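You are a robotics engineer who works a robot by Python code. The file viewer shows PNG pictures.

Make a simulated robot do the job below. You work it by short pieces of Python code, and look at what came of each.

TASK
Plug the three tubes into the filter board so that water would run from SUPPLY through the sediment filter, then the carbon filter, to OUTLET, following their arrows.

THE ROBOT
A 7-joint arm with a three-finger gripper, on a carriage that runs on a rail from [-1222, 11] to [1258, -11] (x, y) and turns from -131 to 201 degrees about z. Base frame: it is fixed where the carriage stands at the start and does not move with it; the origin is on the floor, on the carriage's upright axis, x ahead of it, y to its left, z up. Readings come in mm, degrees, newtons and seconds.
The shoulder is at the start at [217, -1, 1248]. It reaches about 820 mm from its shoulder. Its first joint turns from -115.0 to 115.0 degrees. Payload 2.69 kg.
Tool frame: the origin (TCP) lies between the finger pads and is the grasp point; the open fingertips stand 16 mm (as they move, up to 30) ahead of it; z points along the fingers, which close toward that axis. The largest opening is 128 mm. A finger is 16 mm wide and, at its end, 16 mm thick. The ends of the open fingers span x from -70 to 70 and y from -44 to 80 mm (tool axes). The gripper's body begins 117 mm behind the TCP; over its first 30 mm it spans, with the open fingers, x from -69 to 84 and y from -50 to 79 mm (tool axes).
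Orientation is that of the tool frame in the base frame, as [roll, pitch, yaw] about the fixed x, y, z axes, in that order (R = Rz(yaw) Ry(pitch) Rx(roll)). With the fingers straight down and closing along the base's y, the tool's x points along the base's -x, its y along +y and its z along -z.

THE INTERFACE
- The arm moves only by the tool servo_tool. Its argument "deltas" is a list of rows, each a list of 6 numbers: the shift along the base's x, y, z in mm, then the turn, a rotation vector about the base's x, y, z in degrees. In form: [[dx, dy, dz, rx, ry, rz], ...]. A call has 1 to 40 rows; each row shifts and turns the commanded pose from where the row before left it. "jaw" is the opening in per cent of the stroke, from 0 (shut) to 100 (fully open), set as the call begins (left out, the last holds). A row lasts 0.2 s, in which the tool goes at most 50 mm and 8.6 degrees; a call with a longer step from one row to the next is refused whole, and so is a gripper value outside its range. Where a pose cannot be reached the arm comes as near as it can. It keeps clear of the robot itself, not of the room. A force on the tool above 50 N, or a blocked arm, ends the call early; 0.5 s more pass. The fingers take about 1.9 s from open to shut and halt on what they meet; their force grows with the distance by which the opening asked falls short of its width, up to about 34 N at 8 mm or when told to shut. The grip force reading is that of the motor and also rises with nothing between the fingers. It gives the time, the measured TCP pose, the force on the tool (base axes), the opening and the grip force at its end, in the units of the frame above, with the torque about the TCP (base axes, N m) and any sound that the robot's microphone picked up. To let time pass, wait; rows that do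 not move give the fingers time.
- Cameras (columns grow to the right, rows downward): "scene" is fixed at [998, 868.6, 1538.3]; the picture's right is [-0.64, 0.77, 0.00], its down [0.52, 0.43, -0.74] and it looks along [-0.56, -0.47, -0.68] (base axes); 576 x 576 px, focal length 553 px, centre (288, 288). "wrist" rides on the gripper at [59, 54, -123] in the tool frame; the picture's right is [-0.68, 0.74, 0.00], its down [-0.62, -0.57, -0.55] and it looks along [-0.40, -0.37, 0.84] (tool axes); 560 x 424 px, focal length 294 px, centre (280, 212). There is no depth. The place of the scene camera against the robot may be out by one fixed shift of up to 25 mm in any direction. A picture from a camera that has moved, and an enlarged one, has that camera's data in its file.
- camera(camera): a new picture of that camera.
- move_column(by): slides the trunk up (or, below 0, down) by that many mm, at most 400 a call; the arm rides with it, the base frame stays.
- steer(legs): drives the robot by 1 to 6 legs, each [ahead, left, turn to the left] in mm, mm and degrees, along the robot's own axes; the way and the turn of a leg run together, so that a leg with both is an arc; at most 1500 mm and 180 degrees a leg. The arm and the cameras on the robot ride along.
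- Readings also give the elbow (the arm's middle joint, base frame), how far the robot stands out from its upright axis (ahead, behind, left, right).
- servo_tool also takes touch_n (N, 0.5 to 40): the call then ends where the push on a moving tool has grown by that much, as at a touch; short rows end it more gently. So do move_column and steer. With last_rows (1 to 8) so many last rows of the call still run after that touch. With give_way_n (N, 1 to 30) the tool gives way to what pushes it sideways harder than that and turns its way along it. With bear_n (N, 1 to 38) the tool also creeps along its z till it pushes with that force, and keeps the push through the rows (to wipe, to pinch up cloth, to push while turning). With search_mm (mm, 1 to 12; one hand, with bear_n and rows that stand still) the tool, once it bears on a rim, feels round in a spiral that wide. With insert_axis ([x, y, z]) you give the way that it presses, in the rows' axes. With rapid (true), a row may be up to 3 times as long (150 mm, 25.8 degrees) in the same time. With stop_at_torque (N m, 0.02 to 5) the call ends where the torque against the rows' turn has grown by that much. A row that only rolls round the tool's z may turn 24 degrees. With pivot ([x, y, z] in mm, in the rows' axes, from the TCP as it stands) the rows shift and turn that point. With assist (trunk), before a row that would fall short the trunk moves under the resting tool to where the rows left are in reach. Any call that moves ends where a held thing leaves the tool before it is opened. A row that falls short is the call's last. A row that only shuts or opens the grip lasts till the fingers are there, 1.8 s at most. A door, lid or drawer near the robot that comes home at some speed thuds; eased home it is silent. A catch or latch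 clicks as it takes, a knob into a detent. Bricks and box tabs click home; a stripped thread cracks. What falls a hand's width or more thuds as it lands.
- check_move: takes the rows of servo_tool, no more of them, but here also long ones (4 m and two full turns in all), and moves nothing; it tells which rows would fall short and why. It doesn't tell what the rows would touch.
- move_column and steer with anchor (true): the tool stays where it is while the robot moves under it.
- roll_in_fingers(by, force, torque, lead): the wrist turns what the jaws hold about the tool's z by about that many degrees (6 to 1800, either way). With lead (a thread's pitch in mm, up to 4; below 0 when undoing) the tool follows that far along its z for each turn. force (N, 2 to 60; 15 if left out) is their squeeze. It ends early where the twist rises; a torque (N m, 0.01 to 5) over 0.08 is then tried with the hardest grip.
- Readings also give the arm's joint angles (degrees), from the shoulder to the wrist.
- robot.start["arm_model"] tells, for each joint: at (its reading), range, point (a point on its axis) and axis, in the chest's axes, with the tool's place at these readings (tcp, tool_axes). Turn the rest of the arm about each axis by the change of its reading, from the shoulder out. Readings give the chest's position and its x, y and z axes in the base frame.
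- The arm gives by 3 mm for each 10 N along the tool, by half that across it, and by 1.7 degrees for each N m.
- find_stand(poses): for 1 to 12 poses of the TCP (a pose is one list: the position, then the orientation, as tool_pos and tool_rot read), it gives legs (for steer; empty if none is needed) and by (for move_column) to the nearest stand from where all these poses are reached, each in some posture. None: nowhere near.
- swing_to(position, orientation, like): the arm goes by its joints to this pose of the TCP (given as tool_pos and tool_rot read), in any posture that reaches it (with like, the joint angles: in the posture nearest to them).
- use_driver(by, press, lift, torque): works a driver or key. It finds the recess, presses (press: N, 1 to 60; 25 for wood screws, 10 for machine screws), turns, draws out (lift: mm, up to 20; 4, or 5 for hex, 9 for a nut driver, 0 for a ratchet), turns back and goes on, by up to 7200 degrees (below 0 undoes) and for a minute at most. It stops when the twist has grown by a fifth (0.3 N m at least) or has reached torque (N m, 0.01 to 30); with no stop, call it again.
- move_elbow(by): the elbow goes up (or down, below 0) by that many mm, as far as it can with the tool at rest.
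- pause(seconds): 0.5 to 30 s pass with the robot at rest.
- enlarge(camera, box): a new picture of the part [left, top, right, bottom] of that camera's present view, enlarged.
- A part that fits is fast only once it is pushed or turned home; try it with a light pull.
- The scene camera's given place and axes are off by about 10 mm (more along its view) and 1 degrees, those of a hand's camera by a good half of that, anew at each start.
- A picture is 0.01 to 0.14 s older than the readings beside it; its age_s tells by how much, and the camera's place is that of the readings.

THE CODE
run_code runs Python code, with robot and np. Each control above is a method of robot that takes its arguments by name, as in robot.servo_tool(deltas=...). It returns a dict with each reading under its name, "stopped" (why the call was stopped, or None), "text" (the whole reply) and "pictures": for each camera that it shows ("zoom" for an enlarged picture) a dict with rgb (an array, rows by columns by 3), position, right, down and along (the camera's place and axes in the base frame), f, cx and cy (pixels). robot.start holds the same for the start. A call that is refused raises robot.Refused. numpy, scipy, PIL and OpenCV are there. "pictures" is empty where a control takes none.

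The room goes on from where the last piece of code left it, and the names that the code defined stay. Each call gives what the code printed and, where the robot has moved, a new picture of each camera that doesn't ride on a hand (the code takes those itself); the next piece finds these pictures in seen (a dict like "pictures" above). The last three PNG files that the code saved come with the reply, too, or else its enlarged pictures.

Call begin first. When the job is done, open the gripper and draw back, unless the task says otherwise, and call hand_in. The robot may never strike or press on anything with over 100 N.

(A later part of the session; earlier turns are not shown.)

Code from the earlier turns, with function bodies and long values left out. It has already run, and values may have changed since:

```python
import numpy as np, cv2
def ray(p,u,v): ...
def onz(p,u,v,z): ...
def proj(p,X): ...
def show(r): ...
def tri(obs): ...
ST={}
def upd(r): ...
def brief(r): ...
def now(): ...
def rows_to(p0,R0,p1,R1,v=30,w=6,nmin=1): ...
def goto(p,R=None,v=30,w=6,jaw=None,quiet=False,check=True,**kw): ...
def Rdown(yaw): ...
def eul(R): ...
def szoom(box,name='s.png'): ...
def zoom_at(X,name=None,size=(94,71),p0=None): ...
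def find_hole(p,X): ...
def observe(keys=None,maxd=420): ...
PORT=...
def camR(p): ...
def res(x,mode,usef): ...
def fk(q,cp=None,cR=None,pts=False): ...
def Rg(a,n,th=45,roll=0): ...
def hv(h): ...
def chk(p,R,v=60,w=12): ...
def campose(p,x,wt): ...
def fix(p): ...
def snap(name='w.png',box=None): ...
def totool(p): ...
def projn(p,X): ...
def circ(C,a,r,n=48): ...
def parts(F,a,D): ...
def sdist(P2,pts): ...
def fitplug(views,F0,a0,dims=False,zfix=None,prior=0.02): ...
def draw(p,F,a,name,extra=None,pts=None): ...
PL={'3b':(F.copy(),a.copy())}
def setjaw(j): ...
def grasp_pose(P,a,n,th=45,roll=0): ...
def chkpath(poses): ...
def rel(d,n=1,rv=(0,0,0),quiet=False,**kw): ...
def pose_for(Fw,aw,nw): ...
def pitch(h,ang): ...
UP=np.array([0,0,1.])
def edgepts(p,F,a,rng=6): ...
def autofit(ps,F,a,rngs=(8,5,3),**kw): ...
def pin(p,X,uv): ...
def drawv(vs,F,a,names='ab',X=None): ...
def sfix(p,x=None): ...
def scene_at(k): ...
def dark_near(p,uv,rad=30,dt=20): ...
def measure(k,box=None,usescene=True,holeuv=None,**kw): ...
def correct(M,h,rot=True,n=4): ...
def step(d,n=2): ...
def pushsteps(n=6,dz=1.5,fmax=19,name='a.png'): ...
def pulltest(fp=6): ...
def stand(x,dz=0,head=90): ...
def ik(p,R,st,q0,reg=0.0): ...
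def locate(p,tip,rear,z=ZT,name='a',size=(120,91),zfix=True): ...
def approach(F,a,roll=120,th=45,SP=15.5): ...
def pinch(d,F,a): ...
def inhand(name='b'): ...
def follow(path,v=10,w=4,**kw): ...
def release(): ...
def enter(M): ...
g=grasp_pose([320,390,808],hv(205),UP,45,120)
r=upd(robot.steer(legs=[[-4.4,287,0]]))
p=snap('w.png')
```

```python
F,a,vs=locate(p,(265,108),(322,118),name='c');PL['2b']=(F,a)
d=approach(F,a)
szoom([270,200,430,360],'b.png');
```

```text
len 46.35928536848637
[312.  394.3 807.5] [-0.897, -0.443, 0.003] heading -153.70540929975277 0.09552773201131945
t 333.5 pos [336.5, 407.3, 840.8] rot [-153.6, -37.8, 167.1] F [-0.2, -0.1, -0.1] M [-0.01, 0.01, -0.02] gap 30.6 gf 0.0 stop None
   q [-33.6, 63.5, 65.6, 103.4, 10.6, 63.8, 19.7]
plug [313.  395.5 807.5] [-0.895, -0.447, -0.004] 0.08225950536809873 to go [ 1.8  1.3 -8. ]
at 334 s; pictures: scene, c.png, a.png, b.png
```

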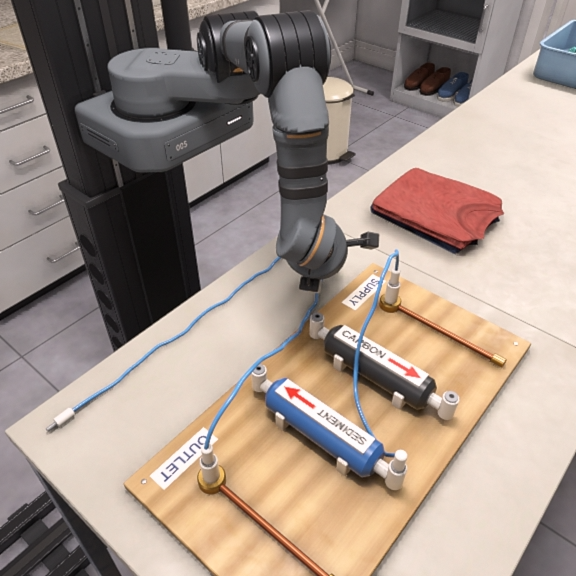

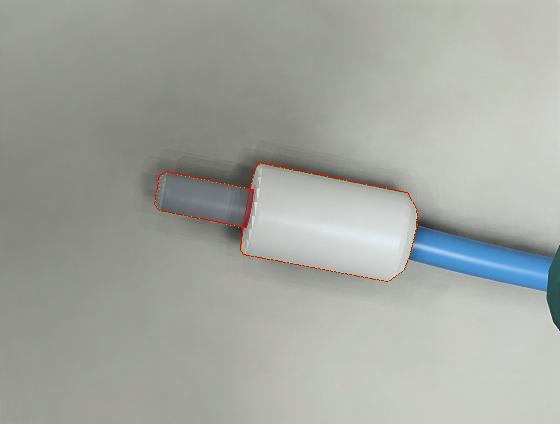

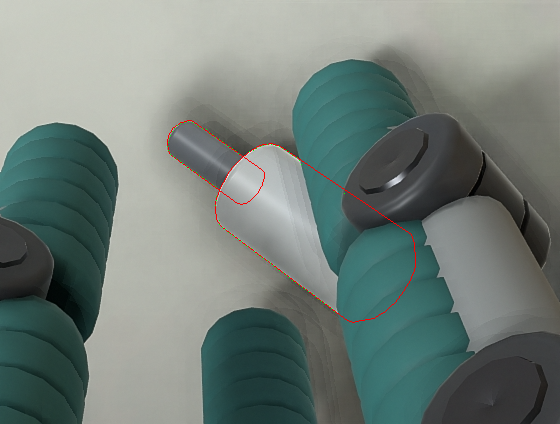

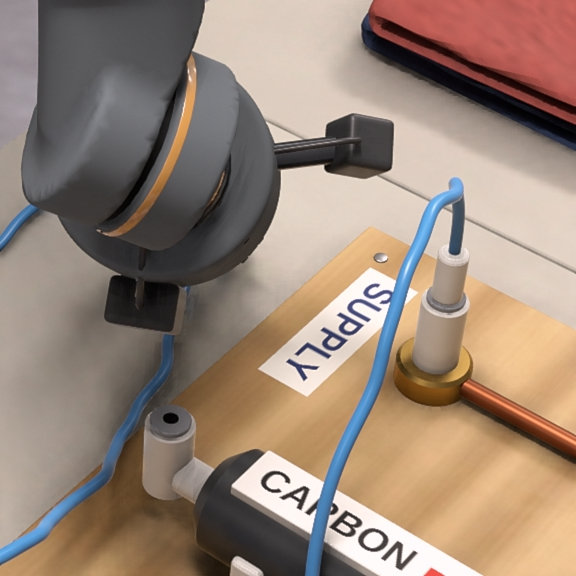

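```python
pinch(d,F,a)
rel([12,5,45],8);inhand();
```

```text
t 337.2 pos [337.8, 406.4, 835.2] rot [-153.7, -37.7, 167.1] F [-0.5, 0.1, 0.7] M [0.01, 0.06, -0.01] gap 30.6 gf 0.1 stop stopped in row 8: the force on the tool changed by as much as was asked; the commanded pose now lies on the row's line, as far along as the tool got
   q [-33.3, 63.1, 66.7, 102.5, 10.8, 63.5, 19.7]
   ! stopped in row 8: the force on the tool changed by as much as was asked; the commanded pose now lies on the row's line, as far along as the tool got
22.9
t 340.6 pos [338.3, 407.8, 832.8] rot [-153.7, -37.7, 167.1] F [0.5, 0.0, 0.8] M [0.03, -0.02, 0.0] gap 22.3 gf 0.1 stop stopped in row 10: the force on the tool changed by as much as was asked; the commanded pose now lies on the row's line, as far along as the tool got
   q [-33.1, 63.0, 67.1, 102.2, 10.8, 63.4, 19.6]
   ! stopped in row 10: the force on the tool changed by as much as was asked; the commanded pose now lies on the row's line, as far along as the tool got
[-0.04, 0.01, 0.6] [338.3, 407.8, 832.8]
t 342.5 pos [337.0, 407.5, 833.5] rot [-153.7, -37.7, 167.1] F [-0.2, 0.6, 0.4] M [-0.02, -0.01, -0.02] gap 19.6 gf 34.2 stop None
   q [-33.2, 63.1, 67.0, 102.4, 10.9, 63.3, 19.6]
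[0.19, -0.2, 0.08]
[ 1.7 -1.  38.4] [0.614, -0.353, 0.706] 0.07692148154781683
t 344.4 pos [349.7, 411.0, 878.3] rot [-153.7, -37.7, 167.0] F [0.5, -0.2, -0.9] M [0.03, 0.01, -0.02] gap 19.6 gf 34.0 stop None
   q [-31.3, 62.1, 59.1, 105.4, 6.9, 68.7, 20.3]
at 345 s; pictures: scene, a.png, b.png
```

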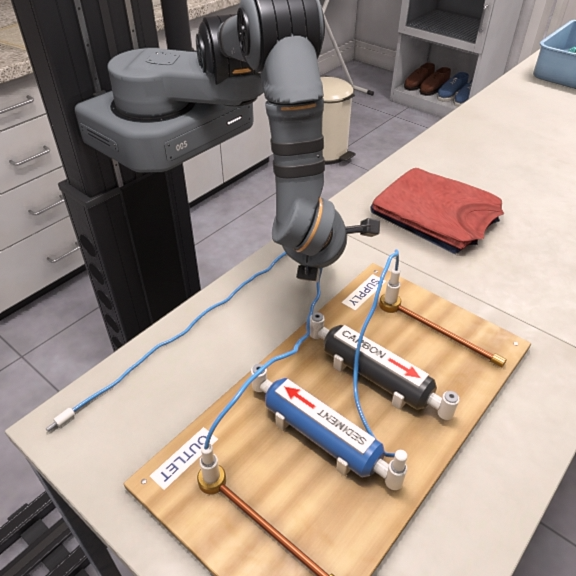

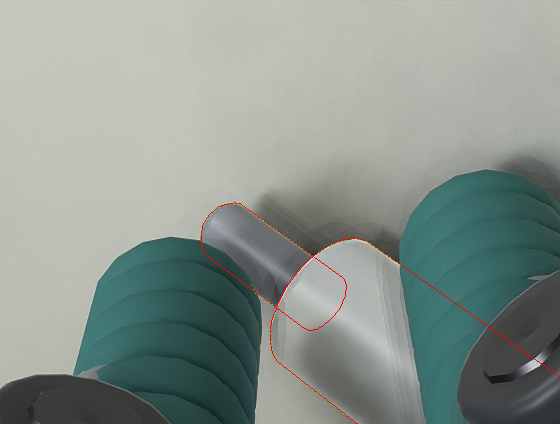

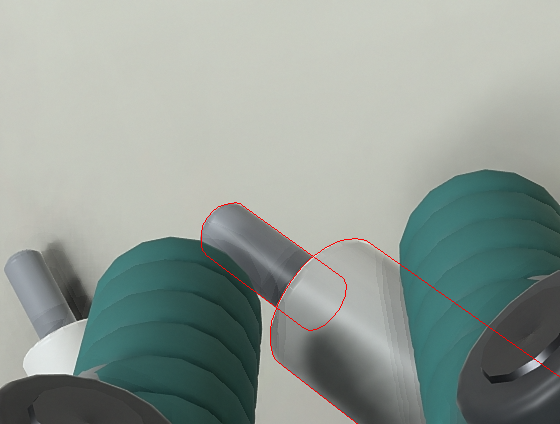

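```python
ok=follow([pose_for([330,415,930],*pitch(206,25)),pose_for([335,440,985],*pitch(206,55)),pose_for([345,500,1005],*pitch(208,85))])
inhand();szoom([170,180,470,480],'c.png');
```

```text
t 347.1 pos [342.7, 423.0, 965.5] rot [-169.6, -17.2, 174.9] F [0.5, 0.5, -1.1] M [-0.04, 0.0, 0.0] gap 19.6 gf 34.0 stop None
   q [-45.4, 66.9, 27.4, 119.0, 1.0, 58.8, 42.1]
t 349.2 pos [331.5, 437.0, 1023.0] rot [174.9, 8.8, 175.7] F [0.0, 0.4, -0.1] M [-0.04, -0.01, 0.01] gap 19.6 gf 33.9 stop None
   q [-64.8, 66.2, 12.8, 121.9, -26.0, 47.9, 88.3]
t 351.3 pos [326.2, 489.3, 1037.4] rot [156.9, 33.8, 171.1] F [-0.8, 0.2, 0.5] M [0.0, 0.01, 0.02] gap 19.6 gf 33.9 stop None
   q [-81.9, 64.4, 25.9, 114.5, -73.7, 55.0, 137.8]
at 352 s; pictures: scene, b.png, c.png
```

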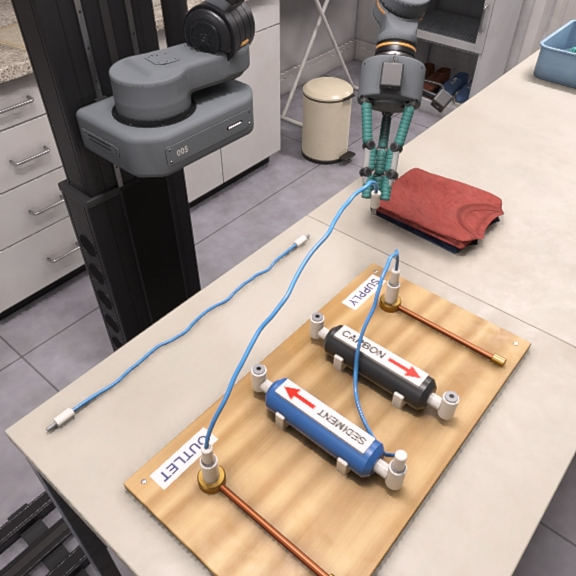

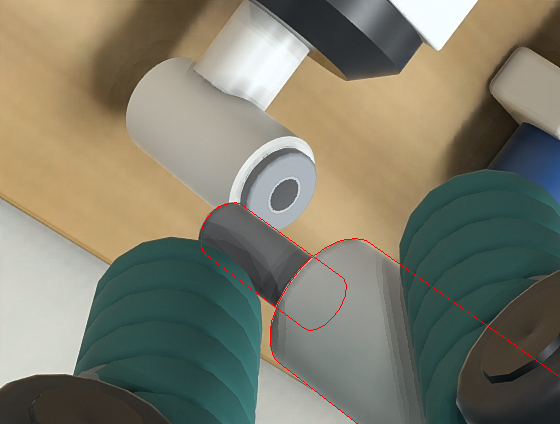

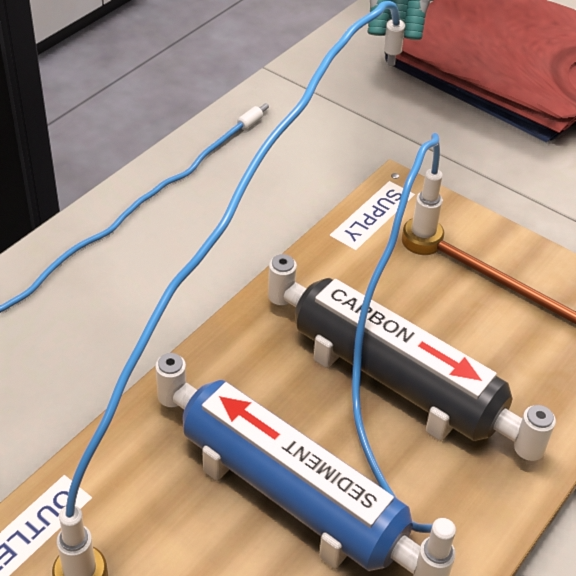

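```python
k='carbR'
snap('c.png')
ok=follow([pose_for([360,620,1005],*pitch(208,90)),pose_for([430,730,975],*pitch(208,90)),pose_for(PORT[k]+[-5,5,60],*pitch(208,90)),pose_for(PORT[k]+[0,0,32],*pitch(208,90))])
if ok: M=measure(k)
```

```text
t 354.9 pos [334.4, 608.7, 1030.0] rot [153.5, 37.9, 169.2] F [0.2, 0.2, -0.6] M [0.02, -0.01, 0.01] gap 19.6 gf 33.7 stop None
   q [-68.7, 51.7, 40.9, 91.2, -76.0, 63.1, 129.1]
t 358.4 pos [406.8, 717.4, 1004.6] rot [153.5, 37.9, 168.6] F [0.0, 0.1, -0.2] M [-0.02, -0.01, -0.02] gap 19.6 gf 33.7 stop None
   q [-50.0, 40.7, 54.4, 69.2, -72.7, 62.8, 116.6]
t 360.4 pos [467.3, 738.4, 961.4] rot [153.6, 38.0, 169.1] F [-0.5, 0.2, 0.0] M [0.0, 0.03, -0.02] gap 19.6 gf 33.6 stop None
   q [-45.5, 42.7, 61.1, 66.3, -74.4, 54.8, 119.2]
t 361.4 pos [471.2, 734.1, 932.0] rot [153.6, 38.1, 169.1] F [-0.7, 0.2, 0.2] M [0.0, -0.01, 0.01] gap 19.6 gf 34.0 stop None
   q [-47.2, 45.1, 64.5, 66.7, -77.2, 52.0, 124.3]
hole (array([133.3, 149. ]), array([21.4, 34.5]))
shift [-0.3 -1.4 -0.3] tip [-0.85, -1.4, 15.44] axis [-0.01, -0.017, -1.0] e 0.15 Ft [ 1.9 -1.1 38.5] [0.621, -0.366, 0.693]
at 362 s; pictures: scene, c.png, a.png, b.png
```

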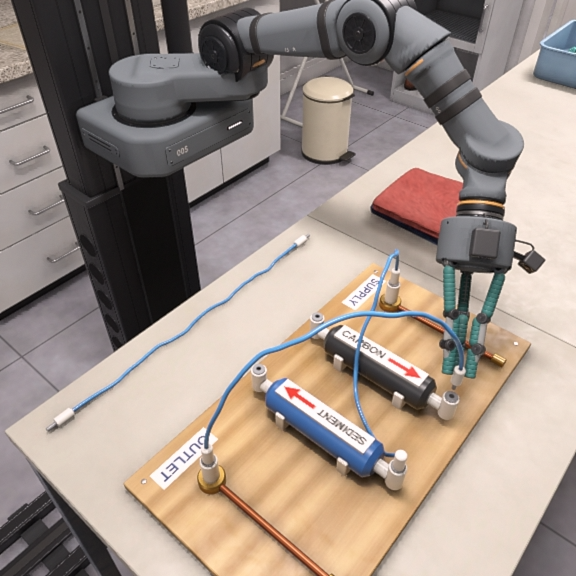

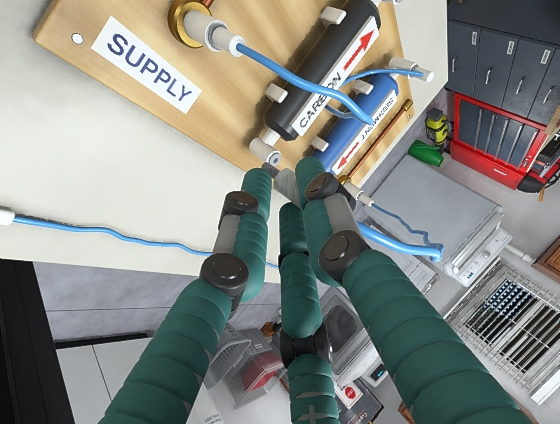

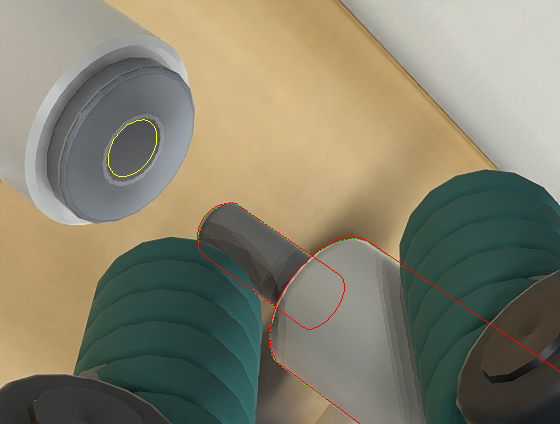

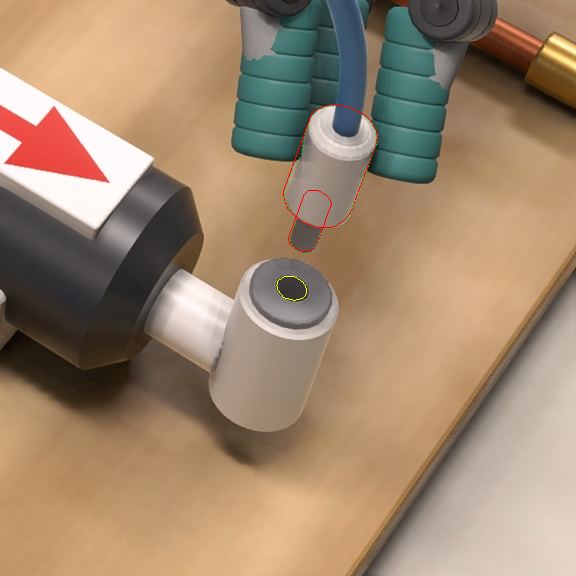

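```python
correct(M,7)
M=measure(k)
```

```text
t 363.1 pos [473.4, 733.5, 922.9] rot [152.1, 38.3, 168.3] F [-0.4, 0.0, 0.4] M [0.03, 0.0, 0.0] gap 19.6 gf 33.4 stop None
   q [-48.4, 46.6, 66.1, 66.3, -79.4, 51.0, 127.5]
hole (array([173.2, 293.5]), array([130.9, 179. ]))
shift [-3.6  8.6 -5.9] tip [-2.37, 8.46, 1.44] axis [-0.002, 0.009, -1.0] e 0.1 Ft [ 1.9 -1.  38. ] [0.621, -0.358, 0.698]
at 364 s; pictures: scene, a.png, b.png
```

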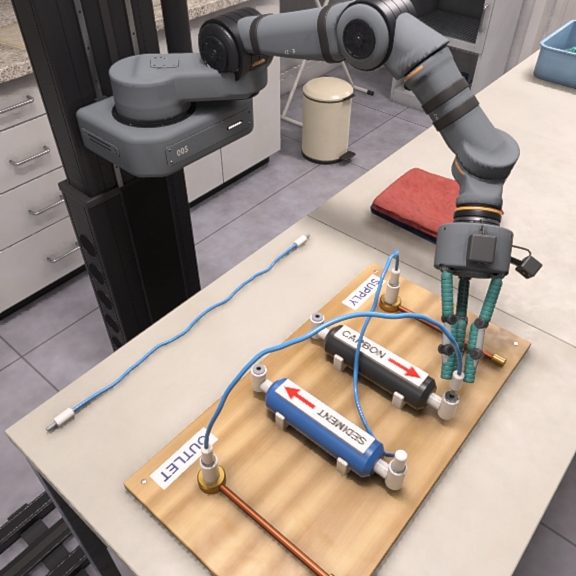

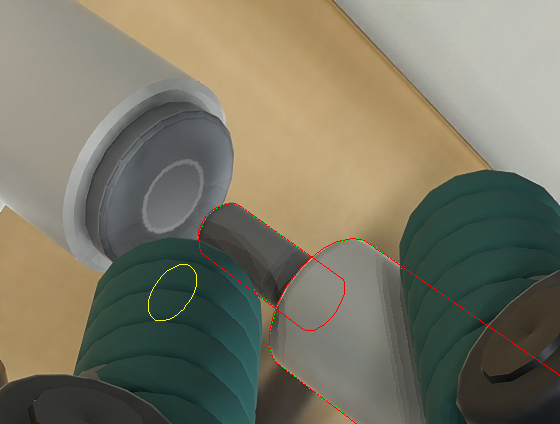

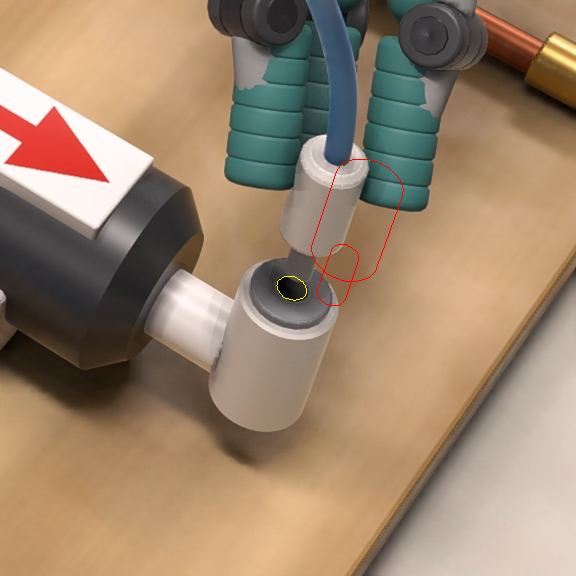

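```python
M=measure(k,holeuv=(173,196.5))
```

```text
shift [-0.8  0.1 -1. ] tip [0.39, -0.0, 6.43] axis [-0.004, 0.002, -1.0] e 0.16 Ft [ 2.  -0.9 37.9] [0.621, -0.364, 0.694]
at 364 s; pictures: scene, a.png, b.png
```

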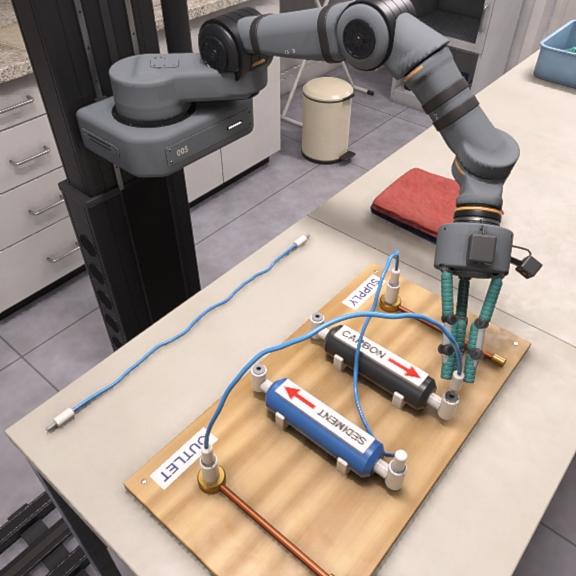

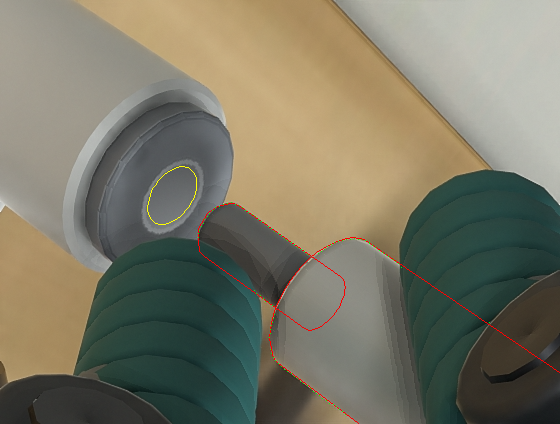

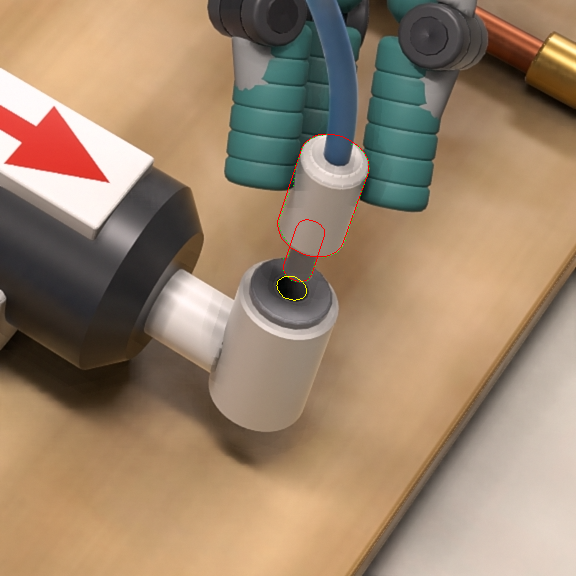

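```python
enter(M)
```

```text
[473.4 734.3 918.4]
t 369.1 pos [473.0, 733.2, 910.6] rot [151.9, 38.4, 168.2] F [-0.7, 0.0, 0.2] M [0.05, 0.0, -0.01] gap 19.6 gf 34.0 stop stopped in row 14: the force on the tool changed by as much as was asked; the commanded pose now lies on the row's line, as far along as the tool got
   q [-48.9, 47.0, 68.0, 65.5, -80.7, 50.6, 129.5]
   ! stopped in row 14: the force on the tool changed by as much as was asked; the commanded pose now lies on the row's line, as far along as the tool got
[0.17, 0.04, 0.0] [473.0, 733.2, 910.6]
at 370 s; pictures: scene, a.png, c.png
```

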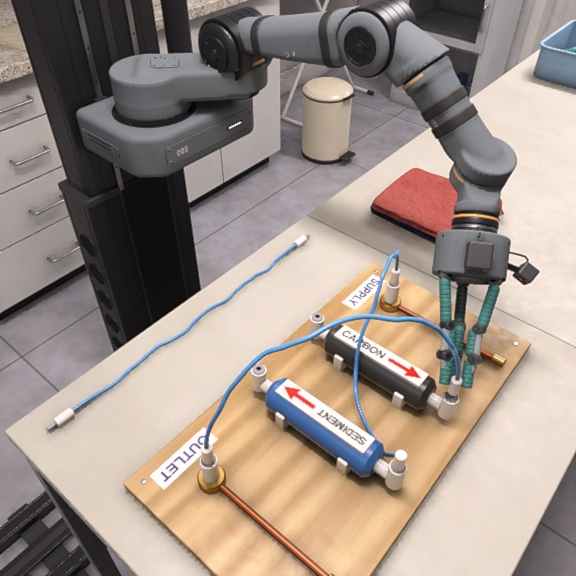

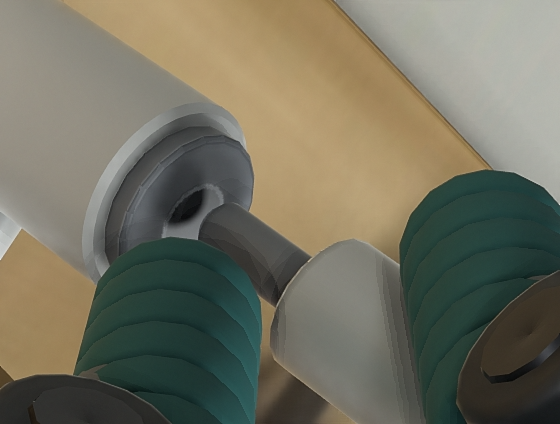

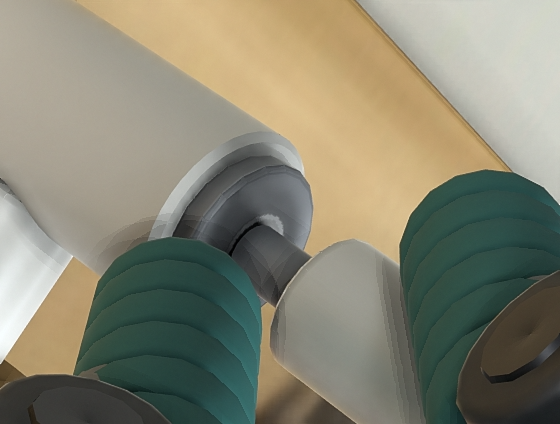

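```python
pushsteps(15,1.5,17)
```

```text
[472.9, 733.1, 910.6] F [-0.04, -0.03, 1.87] M [0.05, -0.06, -0.01] gap 19.6 []
[472.8, 733.1, 910.5] F [0.64, -0.3, 4.02] M [0.03, -0.12, 0.0] gap 19.6 []
[472.3, 733.3, 907.6] F [0.66, -0.05, 2.85] M [0.02, -0.12, 0.01] gap 19.6 []
[473.4, 732.3, 907.4] F [0.72, -0.16, 3.04] M [0.02, -0.11, -0.01] gap 19.6 []
[471.9, 733.5, 905.4] F [-0.33, -2.53, 5.15] M [-0.01, -0.09, -0.07] gap 19.6 []
[472.7, 733.2, 906.1] F [0.38, -1.68, 7.54] M [0.02, -0.22, -0.05] gap 19.6 []
[472.7, 733.2, 905.6] F [-0.24, -2.28, 8.59] M [0.0, -0.19, -0.05] gap 19.6 []
[471.3, 732.0, 905.0] F [1.2, -1.64, 10.59] M [0.07, -0.24, -0.05] gap 19.6 []
[471.4, 733.0, 903.9] F [-0.23, -2.6, 12.62] M [0.03, -0.25, -0.09] gap 19.6 []
[470.7, 733.3, 900.4] F [-0.11, -0.85, 9.41] M [0.05, -0.19, -0.04] gap 19.6 ['heard: snap']
[470.7, 733.4, 900.0] F [0.67, -1.58, 9.84] M [0.04, -0.25, -0.05] gap 19.6 []
[470.7, 733.3, 899.9] F [-0.44, -2.67, 14.02] M [0.05, -0.27, -0.07] gap 19.6 []
[471.7, 732.6, 901.2] F [0.55, -2.07, 15.24] M [0.07, -0.36, -0.04] gap 19.6 []
[471.7, 732.7, 901.1] F [1.15, -3.31, 18.94] M [0.1, -0.46, -0.08] gap 19.6 []
at 385 s; pictures: scene, a.png
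```

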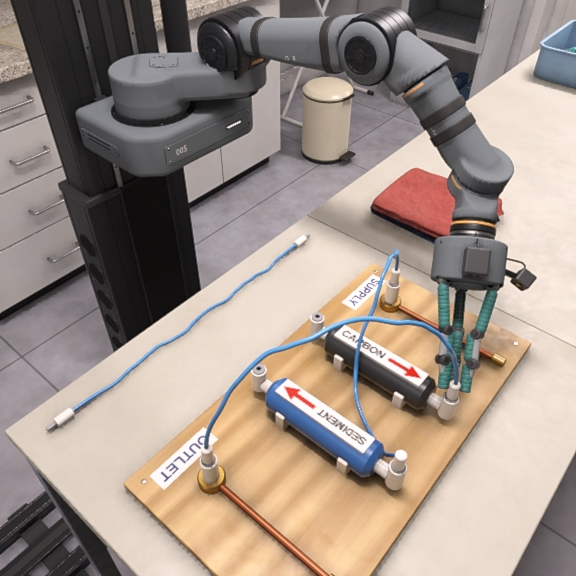

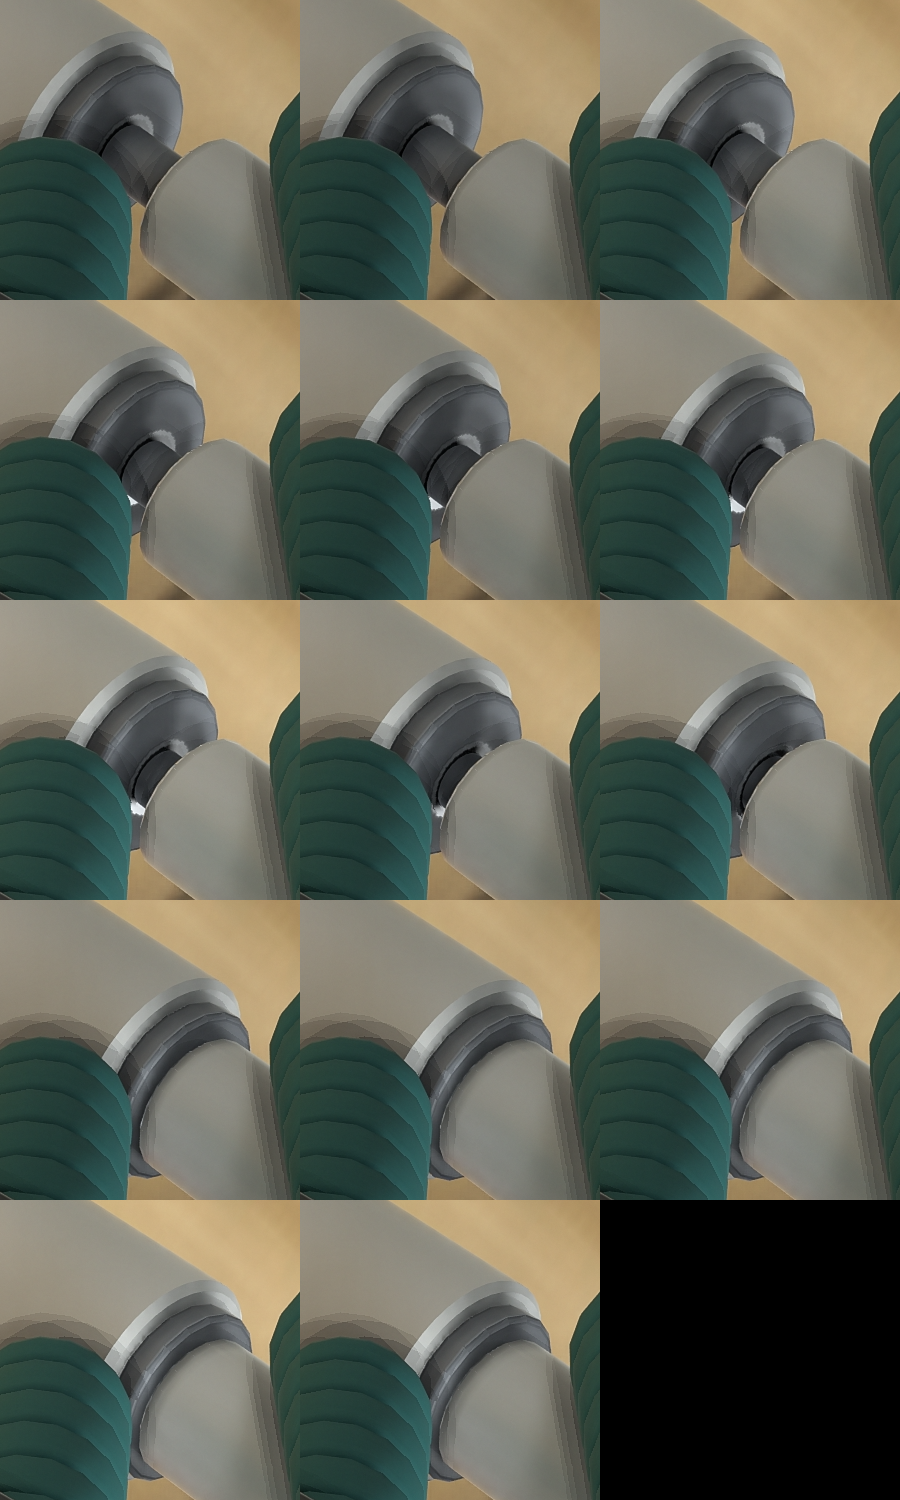

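```python
pulltest(4)
release()
goto([400,690,1060],quiet=True)
goto([380,520,1080],Rdown(-150),jaw=60)
goto([480,420,1060],Rdown(-70),jaw=100);now()
pA=snap('b.png');sA=sfix(szoom([170,200,490,520],'c.png'))
```

```text
[471.9, 732.9, 901.3] F [0.98, -1.54, 10.66] M [0.06, -0.23, -0.06] gap 19.6 []
[472.0, 732.9, 901.3] F [0.87, -1.27, 9.12] M [0.02, -0.26, -0.07] gap 19.6 []
[472.1, 732.9, 901.4] F [0.73, 0.2, 6.16] M [0.04, -0.17, 0.0] gap 19.6 []
[472.1, 733.0, 901.4] F [0.97, -0.16, 4.42] M [0.02, -0.12, -0.02] gap 19.6 []
[472.2, 733.0, 901.5] F [0.26, 0.77, 2.93] M [0.05, -0.14, -0.04] gap 19.6 []
[472.8, 733.7, 899.8] F [0.37, 0.41, 0.65] M [0.06, -0.07, -0.03] gap 19.6 []
[472.8, 733.8, 899.9] F [-0.49, 0.11, -2.61] M [-0.05, 0.03, -0.01] gap 19.6 []
[472.9, 733.9, 900.0] F [-0.69, -0.85, -5.57] M [-0.08, 0.13, 0.0] gap 19.6 []
[472.9, 733.9, 900.0] F [-0.89, -1.84, -4.18] M [-0.1, 0.11, -0.01] gap 19.6 []
35.4 [-0.22, 0.04, 0.15]
t 399.1 pos [441.6, 715.5, 936.0] rot [152.3, 38.1, 168.2] F [0.1, 1.1, -0.5] M [-0.02, 0.0, 0.0] gap 35.4 gf 0.0 stop None
   q [-53.2, 48.7, 62.8, 70.2, -79.4, 52.9, 128.9]
t 403.7 pos [379.3, 519.4, 1081.4] rot [-179.9, -0.1, -150.1] F [0.1, -1.0, 0.8] M [-0.03, 0.0, -0.01] gap 75.9 gf 0.1 stop None
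   q [-34.8, 42.3, 16.0, 100.0, -21.3, 75.7, 29.7]
t 406.9 pos [480.9, 421.2, 1058.6] rot [-179.8, 0.5, -69.7] F [-0.9, -0.8, 0.5] M [0.01, -0.01, 0.0] gap 128.0 gf 0.1 stop None
   q [-14.2, 38.9, -1.7, 128.9, -16.4, 61.2, -63.2]
at 407 s; pictures: scene, a.png, b.png, c.png
```

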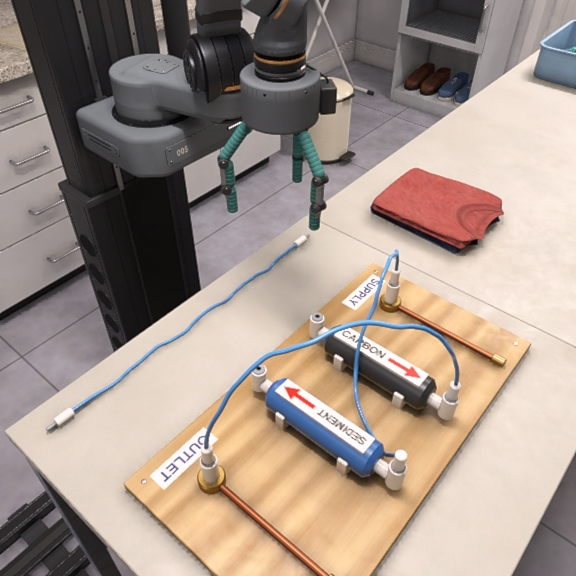

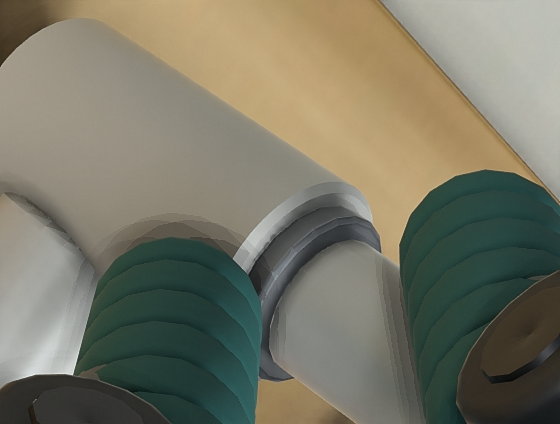

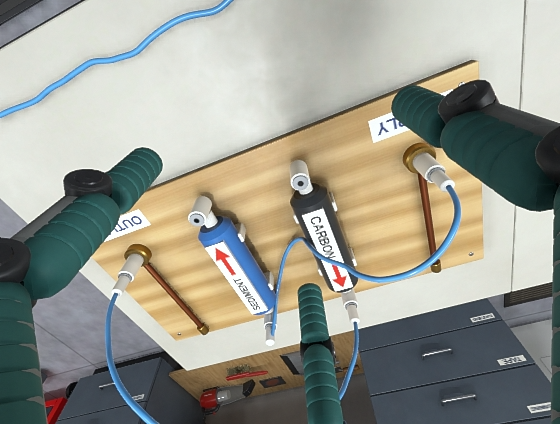

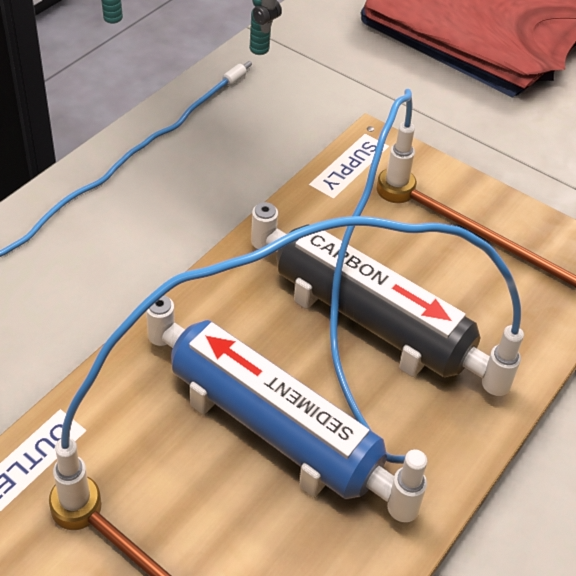

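```python
def bluemask(p):
    c=p['rgb'].astype(int);return (c[...,2]-c[...,0]>60)&(c[...,1]-c[...,0]>25)
def trace(p1,poly1,p2,poly2):
    P2=np.array(poly2,float);t=np.linspace(0,len(P2)-1,400);P2=np.c_[np.interp(t,range(len(P2)),P2[:,0]),np.interp(t,range(len(P2)),P2[:,1])]
    for uv in poly1:
        o,d=ray(p1,*uv);X=o+np.outer(np.arange(300,1300,1.),d);X=X[(X[:,2]>815)&(X[:,2]<1150)];q=projn(p2,X)
        D=np.linalg.norm(q[:,None]-P2[None],axis=2).min(1);j=D.argmin();print(uv,X[j],round(D[j],1))
trace(sA,[(65,440),(70,415),(88,380),(108,345),(135,312),(175,280)],pA,[(116,291),(109,320),(108,350),(120,385),(152,423)])
trace(sA,[(515,325),(513,285),(498,255),(470,232)],pA,[(355,322),(357,345),(352,375),(342,400)])
trace(sA,[(408,120),(406,95),(385,130),(370,185),(348,235),(337,290),(335,350),(352,400),(395,460)],pA,[(449,187),(458,215),(445,250),(415,273),(385,281),(350,270),(320,250),(300,240),(287,255),(278,290),(272,335)])
zoom_at(PORT['outlet']+[0,0,35],'a.png',size=(110,83));zoom_at(PORT['sedR']+[0,0,15],'b.png',size=(94,71));
```

```text
(65, 440) [779.3 549.7 899.6] 0.0
(70, 415) [770.9 548.7 919.8] 0.0
(88, 380) [763.8 564.7 968.4] 0.1
(108, 345) [747.9 569.7 993.8] 0.2
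(135, 312) [ 730.6  578.6 1017.8] 0.4
(175, 280) [ 707.7  592.5 1038.4] 0.4
(515, 325) [494.9 744.3 906.9] 0.1
(513, 285) [505.8 736.4 958. ] 0.1
(498, 255) [511.7 721.7 985. ] 0.1
(470, 232) [498.9 693.6 978.7] 0.0
(408, 120) [412.5 589.  971.1] 0.1
(406, 95) [388.4 571.8 973.7] 0.1
(385, 130) [440.1 583.5 975.6] 0.3
(370, 185) [469.6 592.8 940.7] 0.4
(348, 235) [494.5 592.5 900.8] 0.4
(337, 290) [580.4 636.1 943.7] 0.0
(335, 350) [557.6 629.4 839.9] 0.2
(352, 400) [573.4 659.8 815.3] 1.4
(395, 460) [614.  722.  844.6] 0.2
at 407 s; pictures: a.png, b.png
```

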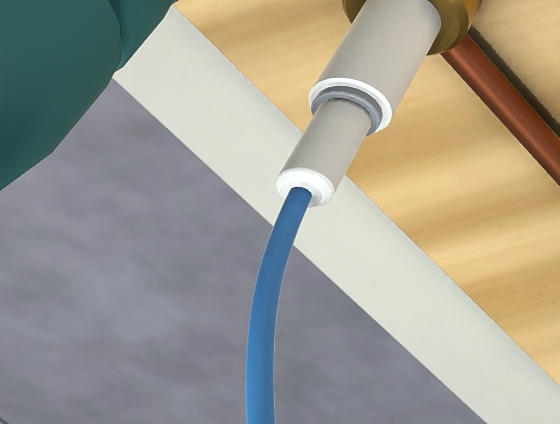

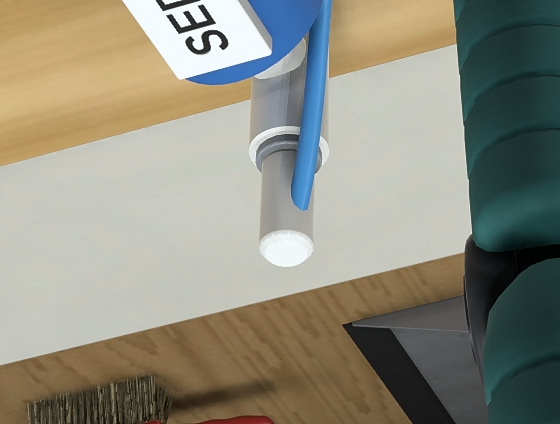

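```python
import os,re
fs=sorted([f for f in os.listdir('.') if f.endswith('.png') and 'scene' in f],key=lambda f:int(re.findall(r'\d+',f)[0]) if re.findall(r'\d+',f) else 0)
print(len(fs),fs)
```

```text
0 []
at 407 s; pictures: none, as the robot has not moved
```

```python
g=grasp_pose([850,305,808],hv(0),UP,45,120);i=grasp_pose(PORT['sedL']+[0,0,15],[0,0,-1],hv(-35),45,120)
g2=grasp_pose([280,315,808],hv(185),UP,45,120);i2=grasp_pose(PORT['carbL']+[0,0,15],[0,0,-1],hv(225),45,120)
for x in(420,500,560,640):
    st=stand(x,-104);print(x)
    for P,q0 in((g,[0,-30,60,110,-60,50,10]),(i,[0,40,45,115,40,60,-140]),(g2,[-50,70,70,100,50,50,30]),(i2,[-40,40,50,100,-80,50,140])):
        q,e=ik(*P,st,q0);print('    ',q.round(),round(e,1))
```

```text
420
     [  90.  -76.   63.  129. -130.   57.   30.] 0.0
     [   6.   61.   59.   90.   20.   77. -143.] 0.0
     [-54. 100.  63. 127.  34.  44.   9.] 0.0
     [-112.  121.   53.  106. -129.   35.  172.] 8.8
500
     [  87.  -91.   63.  133. -116.   54.   38.] 0.0
     [ -11.   75.   56.  101.   27.   69. -145.] 0.0
     [-68. 100.  63. 129.  53.  45.   3.] 0.0
     [-112.  108.   53.  108. -120.   40.  172.] 5.4
560
     [  82. -100.   63.  133. -102.   49.   40.] 0.0
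     [ -17.   77.   52.  112.   36.   62. -149.] 0.0
     [-76.  94.  63. 130.  67.  48.  -1.] 0.0
     [-112.   99.   54.  107. -113.   44.  172.] 0.2
640
     [  70. -107.   63.  132.  -79.   44.   38.] 0.0
     [ -45.   99.   53.  109.   41.   62. -145.] 0.0
     [-81.  82.  63. 130.  83.  53.  -2.] 0.0
     [-100.   75.   53.  109. -104.   49.  172.] 0.0
at 407 s; pictures: none, as the robot has not moved
```

```python
goto([520,380,1020],Rdown(-45),jaw=70,quiet=True)
r=upd(robot.steer(legs=[[4.4,-287,0]]));brief(r);print(r['robot x, y, heading'])
goto([845,345,930],Rdown(-45));now()
p=snap('w.png')
```

```text
t 411.1 pos [806.5, 378.6, 1021.5] rot [179.7, 0.0, -45.0] F [0.7, 0.3, -1.5] M [0.0, 0.01, -0.03] gap 90.1 gf 0.0 stop None
   q [-6.8, 41.2, -1.6, 140.1, -12.9, 48.6, -93.5]
[694.3, -6.7, 88.8]
t 412.5 pos [842.3, 342.5, 930.0] rot [179.9, -0.2, -45.0] F [0.9, -0.5, 0.7] M [-0.03, -0.03, 0.01] gap 90.1 gf 0.1 stop None
   q [-20.8, 73.4, 21.0, 140.9, -5.9, 21.0, -103.8]
at 413 s; pictures: scene, w.png
```

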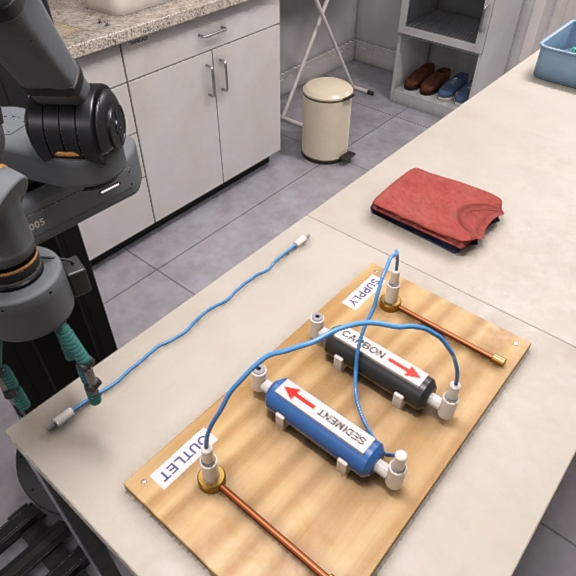

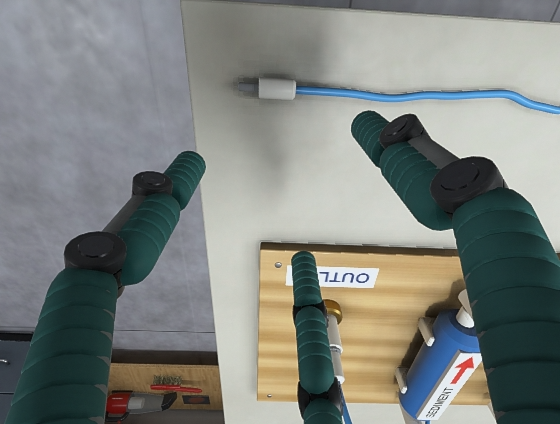

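```python
F,a,vs=locate(p,(238,87),(297,90),name='c');PL['1a']=(F,a)
r=upd(robot.move_column(by=70,anchor=True));now()
d=approach(F,a)
szoom([20,350,140,470],'b.png');
```

```text
len 45.37578549080345
[863.2 305.8 807.6] [1.0, -0.013, 0.003] heading -0.7401093264535502 0.07565084296151203
t 422.4 pos [835.8, 308.8, 841.6] rot [-153.2, -38.0, -39.8] F [-1.0, -0.7, -0.6] M [-0.03, -0.01, -0.02] gap 30.2 gf 0.0 stop None
   q [-88.8, 108.1, 72.7, 120.4, -137.1, 59.6, 30.0]
plug [862.7 306.8 807.6] [1.0, -0.012, 0.0] 0.05518770543471067 to go [ 0.2 -1.8 -9. ]
at 423 s; pictures: scene, c.png, a.png, b.png
```

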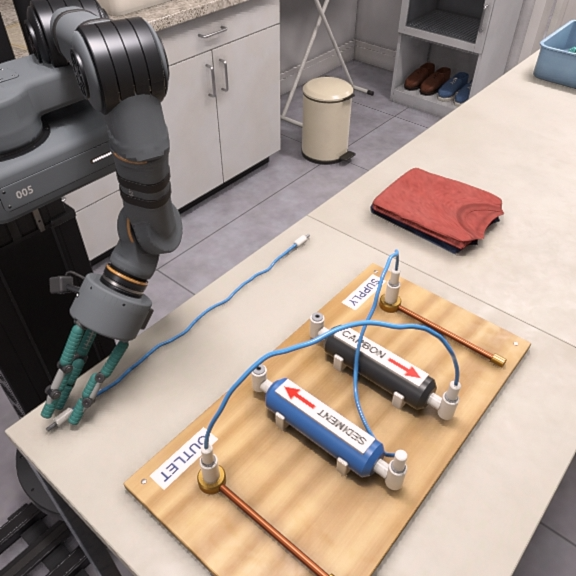

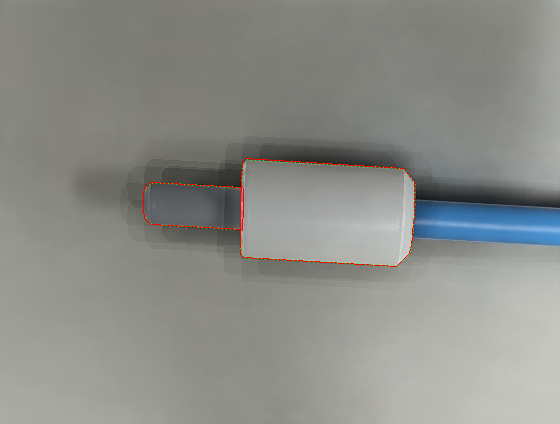

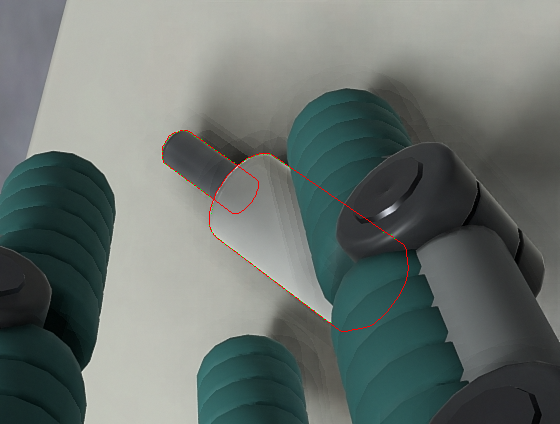

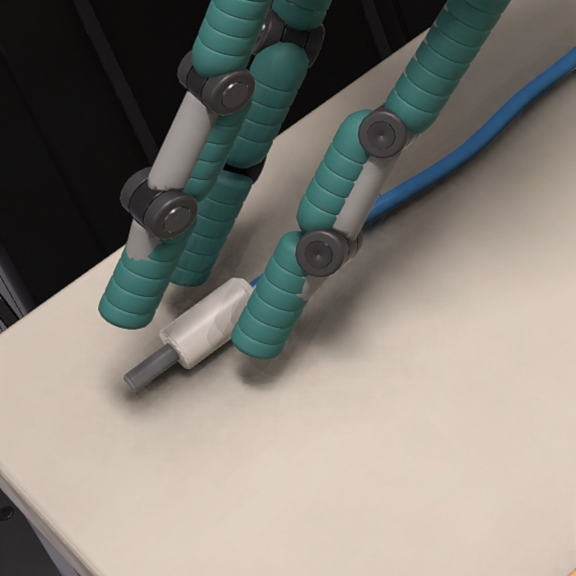

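```python
pinch(d,F,a)
rel([-2,8,40],8);inhand()
ok=follow([pose_for([850,360,880],*pitch(0,30)),pose_for([820,420,915],*pitch(-10,60))])
inhand();snap('c.png');
```

```text
t 426.4 pos [836.4, 306.9, 834.4] rot [-153.1, -37.8, -39.8] F [-0.3, -0.2, 1.5] M [-0.01, -0.01, 0.02] gap 30.2 gf 0.0 stop stopped in row 10: the force on the tool changed by as much as was asked; the commanded pose now lies on the row's line, as far along as the tool got
   q [-88.8, 108.4, 73.9, 119.6, -137.7, 59.9, 30.4]
   ! stopped in row 10: the force on the tool changed by as much as was asked; the commanded pose now lies on the row's line, as far along as the tool got
23.1
t 429.6 pos [836.9, 305.7, 833.5] rot [-153.1, -37.8, -39.8] F [-0.6, 0.5, 0.9] M [-0.01, 0.02, 0.0] gap 23.1 gf 0.1 stop stopped in row 8: the force on the tool changed by as much as was asked; the commanded pose now lies on the row's line, as far along as the tool got
   q [-89.0, 108.6, 74.3, 119.5, -137.9, 60.0, 30.6]
   ! stopped in row 8: the force on the tool changed by as much as was asked; the commanded pose now lies on the row's line, as far along as the tool got
[-0.22, 0.15, 0.02] [836.5, 307.0, 833.2]
t 431.3 pos [836.4, 306.9, 833.2] rot [-153.1, -37.8, -39.8] F [-0.2, -0.5, -0.6] M [0.0, -0.04, 0.0] gap 19.2 gf 33.7 stop None
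   q [-88.8, 108.3, 74.3, 119.4, -137.7, 59.9, 30.5]
[-0.24, 0.13, -0.49]
[ 1.7 -0.6 37.7] [0.614, -0.347, 0.709] 0.06117052263114038
t 433.3 pos [833.6, 314.3, 872.9] rot [-153.2, -37.8, -39.7] F [1.8, 0.9, -0.4] M [-0.03, -0.01, 0.0] gap 19.2 gf 34.0 stop None
   q [-87.8, 106.5, 66.1, 124.5, -134.2, 57.9, 27.8]
t 435.9 pos [839.3, 361.4, 916.1] rot [-172.2, -12.9, -30.5] F [-0.1, 0.5, -0.5] M [0.05, 0.0, -0.03] gap 19.2 gf 33.8 stop None
   q [-49.2, 90.2, 41.0, 133.6, -118.8, 13.9, 8.5]
t 437.9 pos [828.3, 416.4, 951.4] rot [172.9, 13.0, -41.0] F [0.6, -0.3, -1.0] M [-0.01, -0.03, 0.03] gap 19.2 gf 33.5 stop None
   q [22.3, 9.6, 33.3, 141.0, -123.1, -20.4, 50.9]
at 439 s; pictures: scene, a.png, b.png, c.png
```

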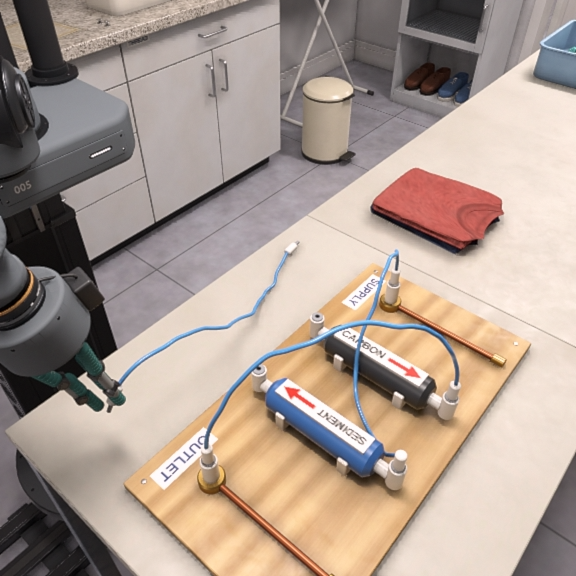

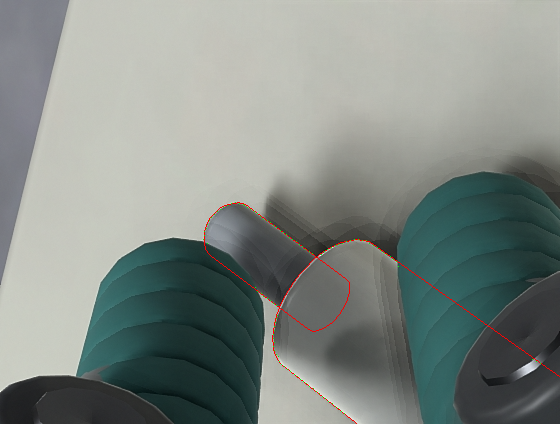

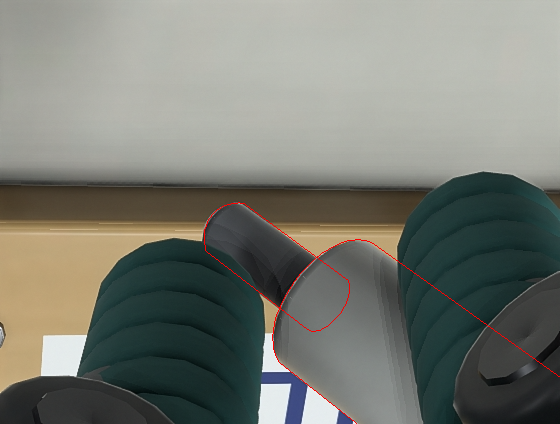

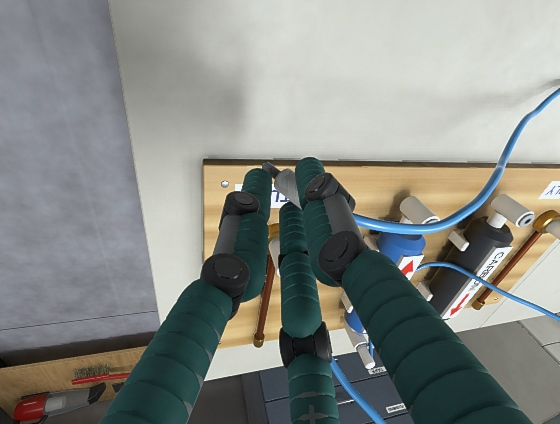

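```python
k='sedL'
full=[pose_for([770,450,960],*pitch(-25,90)),pose_for([690,485,1000],*pitch(-35,90)),pose_for(PORT[k]+[0,0,100],*pitch(-35,90)),pose_for(PORT[k]+[0,0,0],*pitch(-35,90))]
chkpath(full)
ok=follow(full[:2])
inhand();
```

```text
5 every row is in reach
t 441.1 pos [792.9, 442.1, 989.5] rot [153.7, 38.0, -64.0] F [0.0, -0.6, -0.6] M [0.04, -0.03, -0.02] gap 19.2 gf 33.7 stop None
   q [28.4, 19.4, 42.0, 137.2, -100.7, -52.8, 44.6]
t 443.6 pos [712.3, 467.7, 1027.1] rot [153.9, 37.7, -73.8] F [0.0, -1.4, -0.1] M [0.03, -0.03, 0.0] gap 19.2 gf 33.2 stop None
   q [2.4, 44.5, 30.0, 147.9, -91.5, -52.8, 46.6]
at 444 s; pictures: scene, b.png
```

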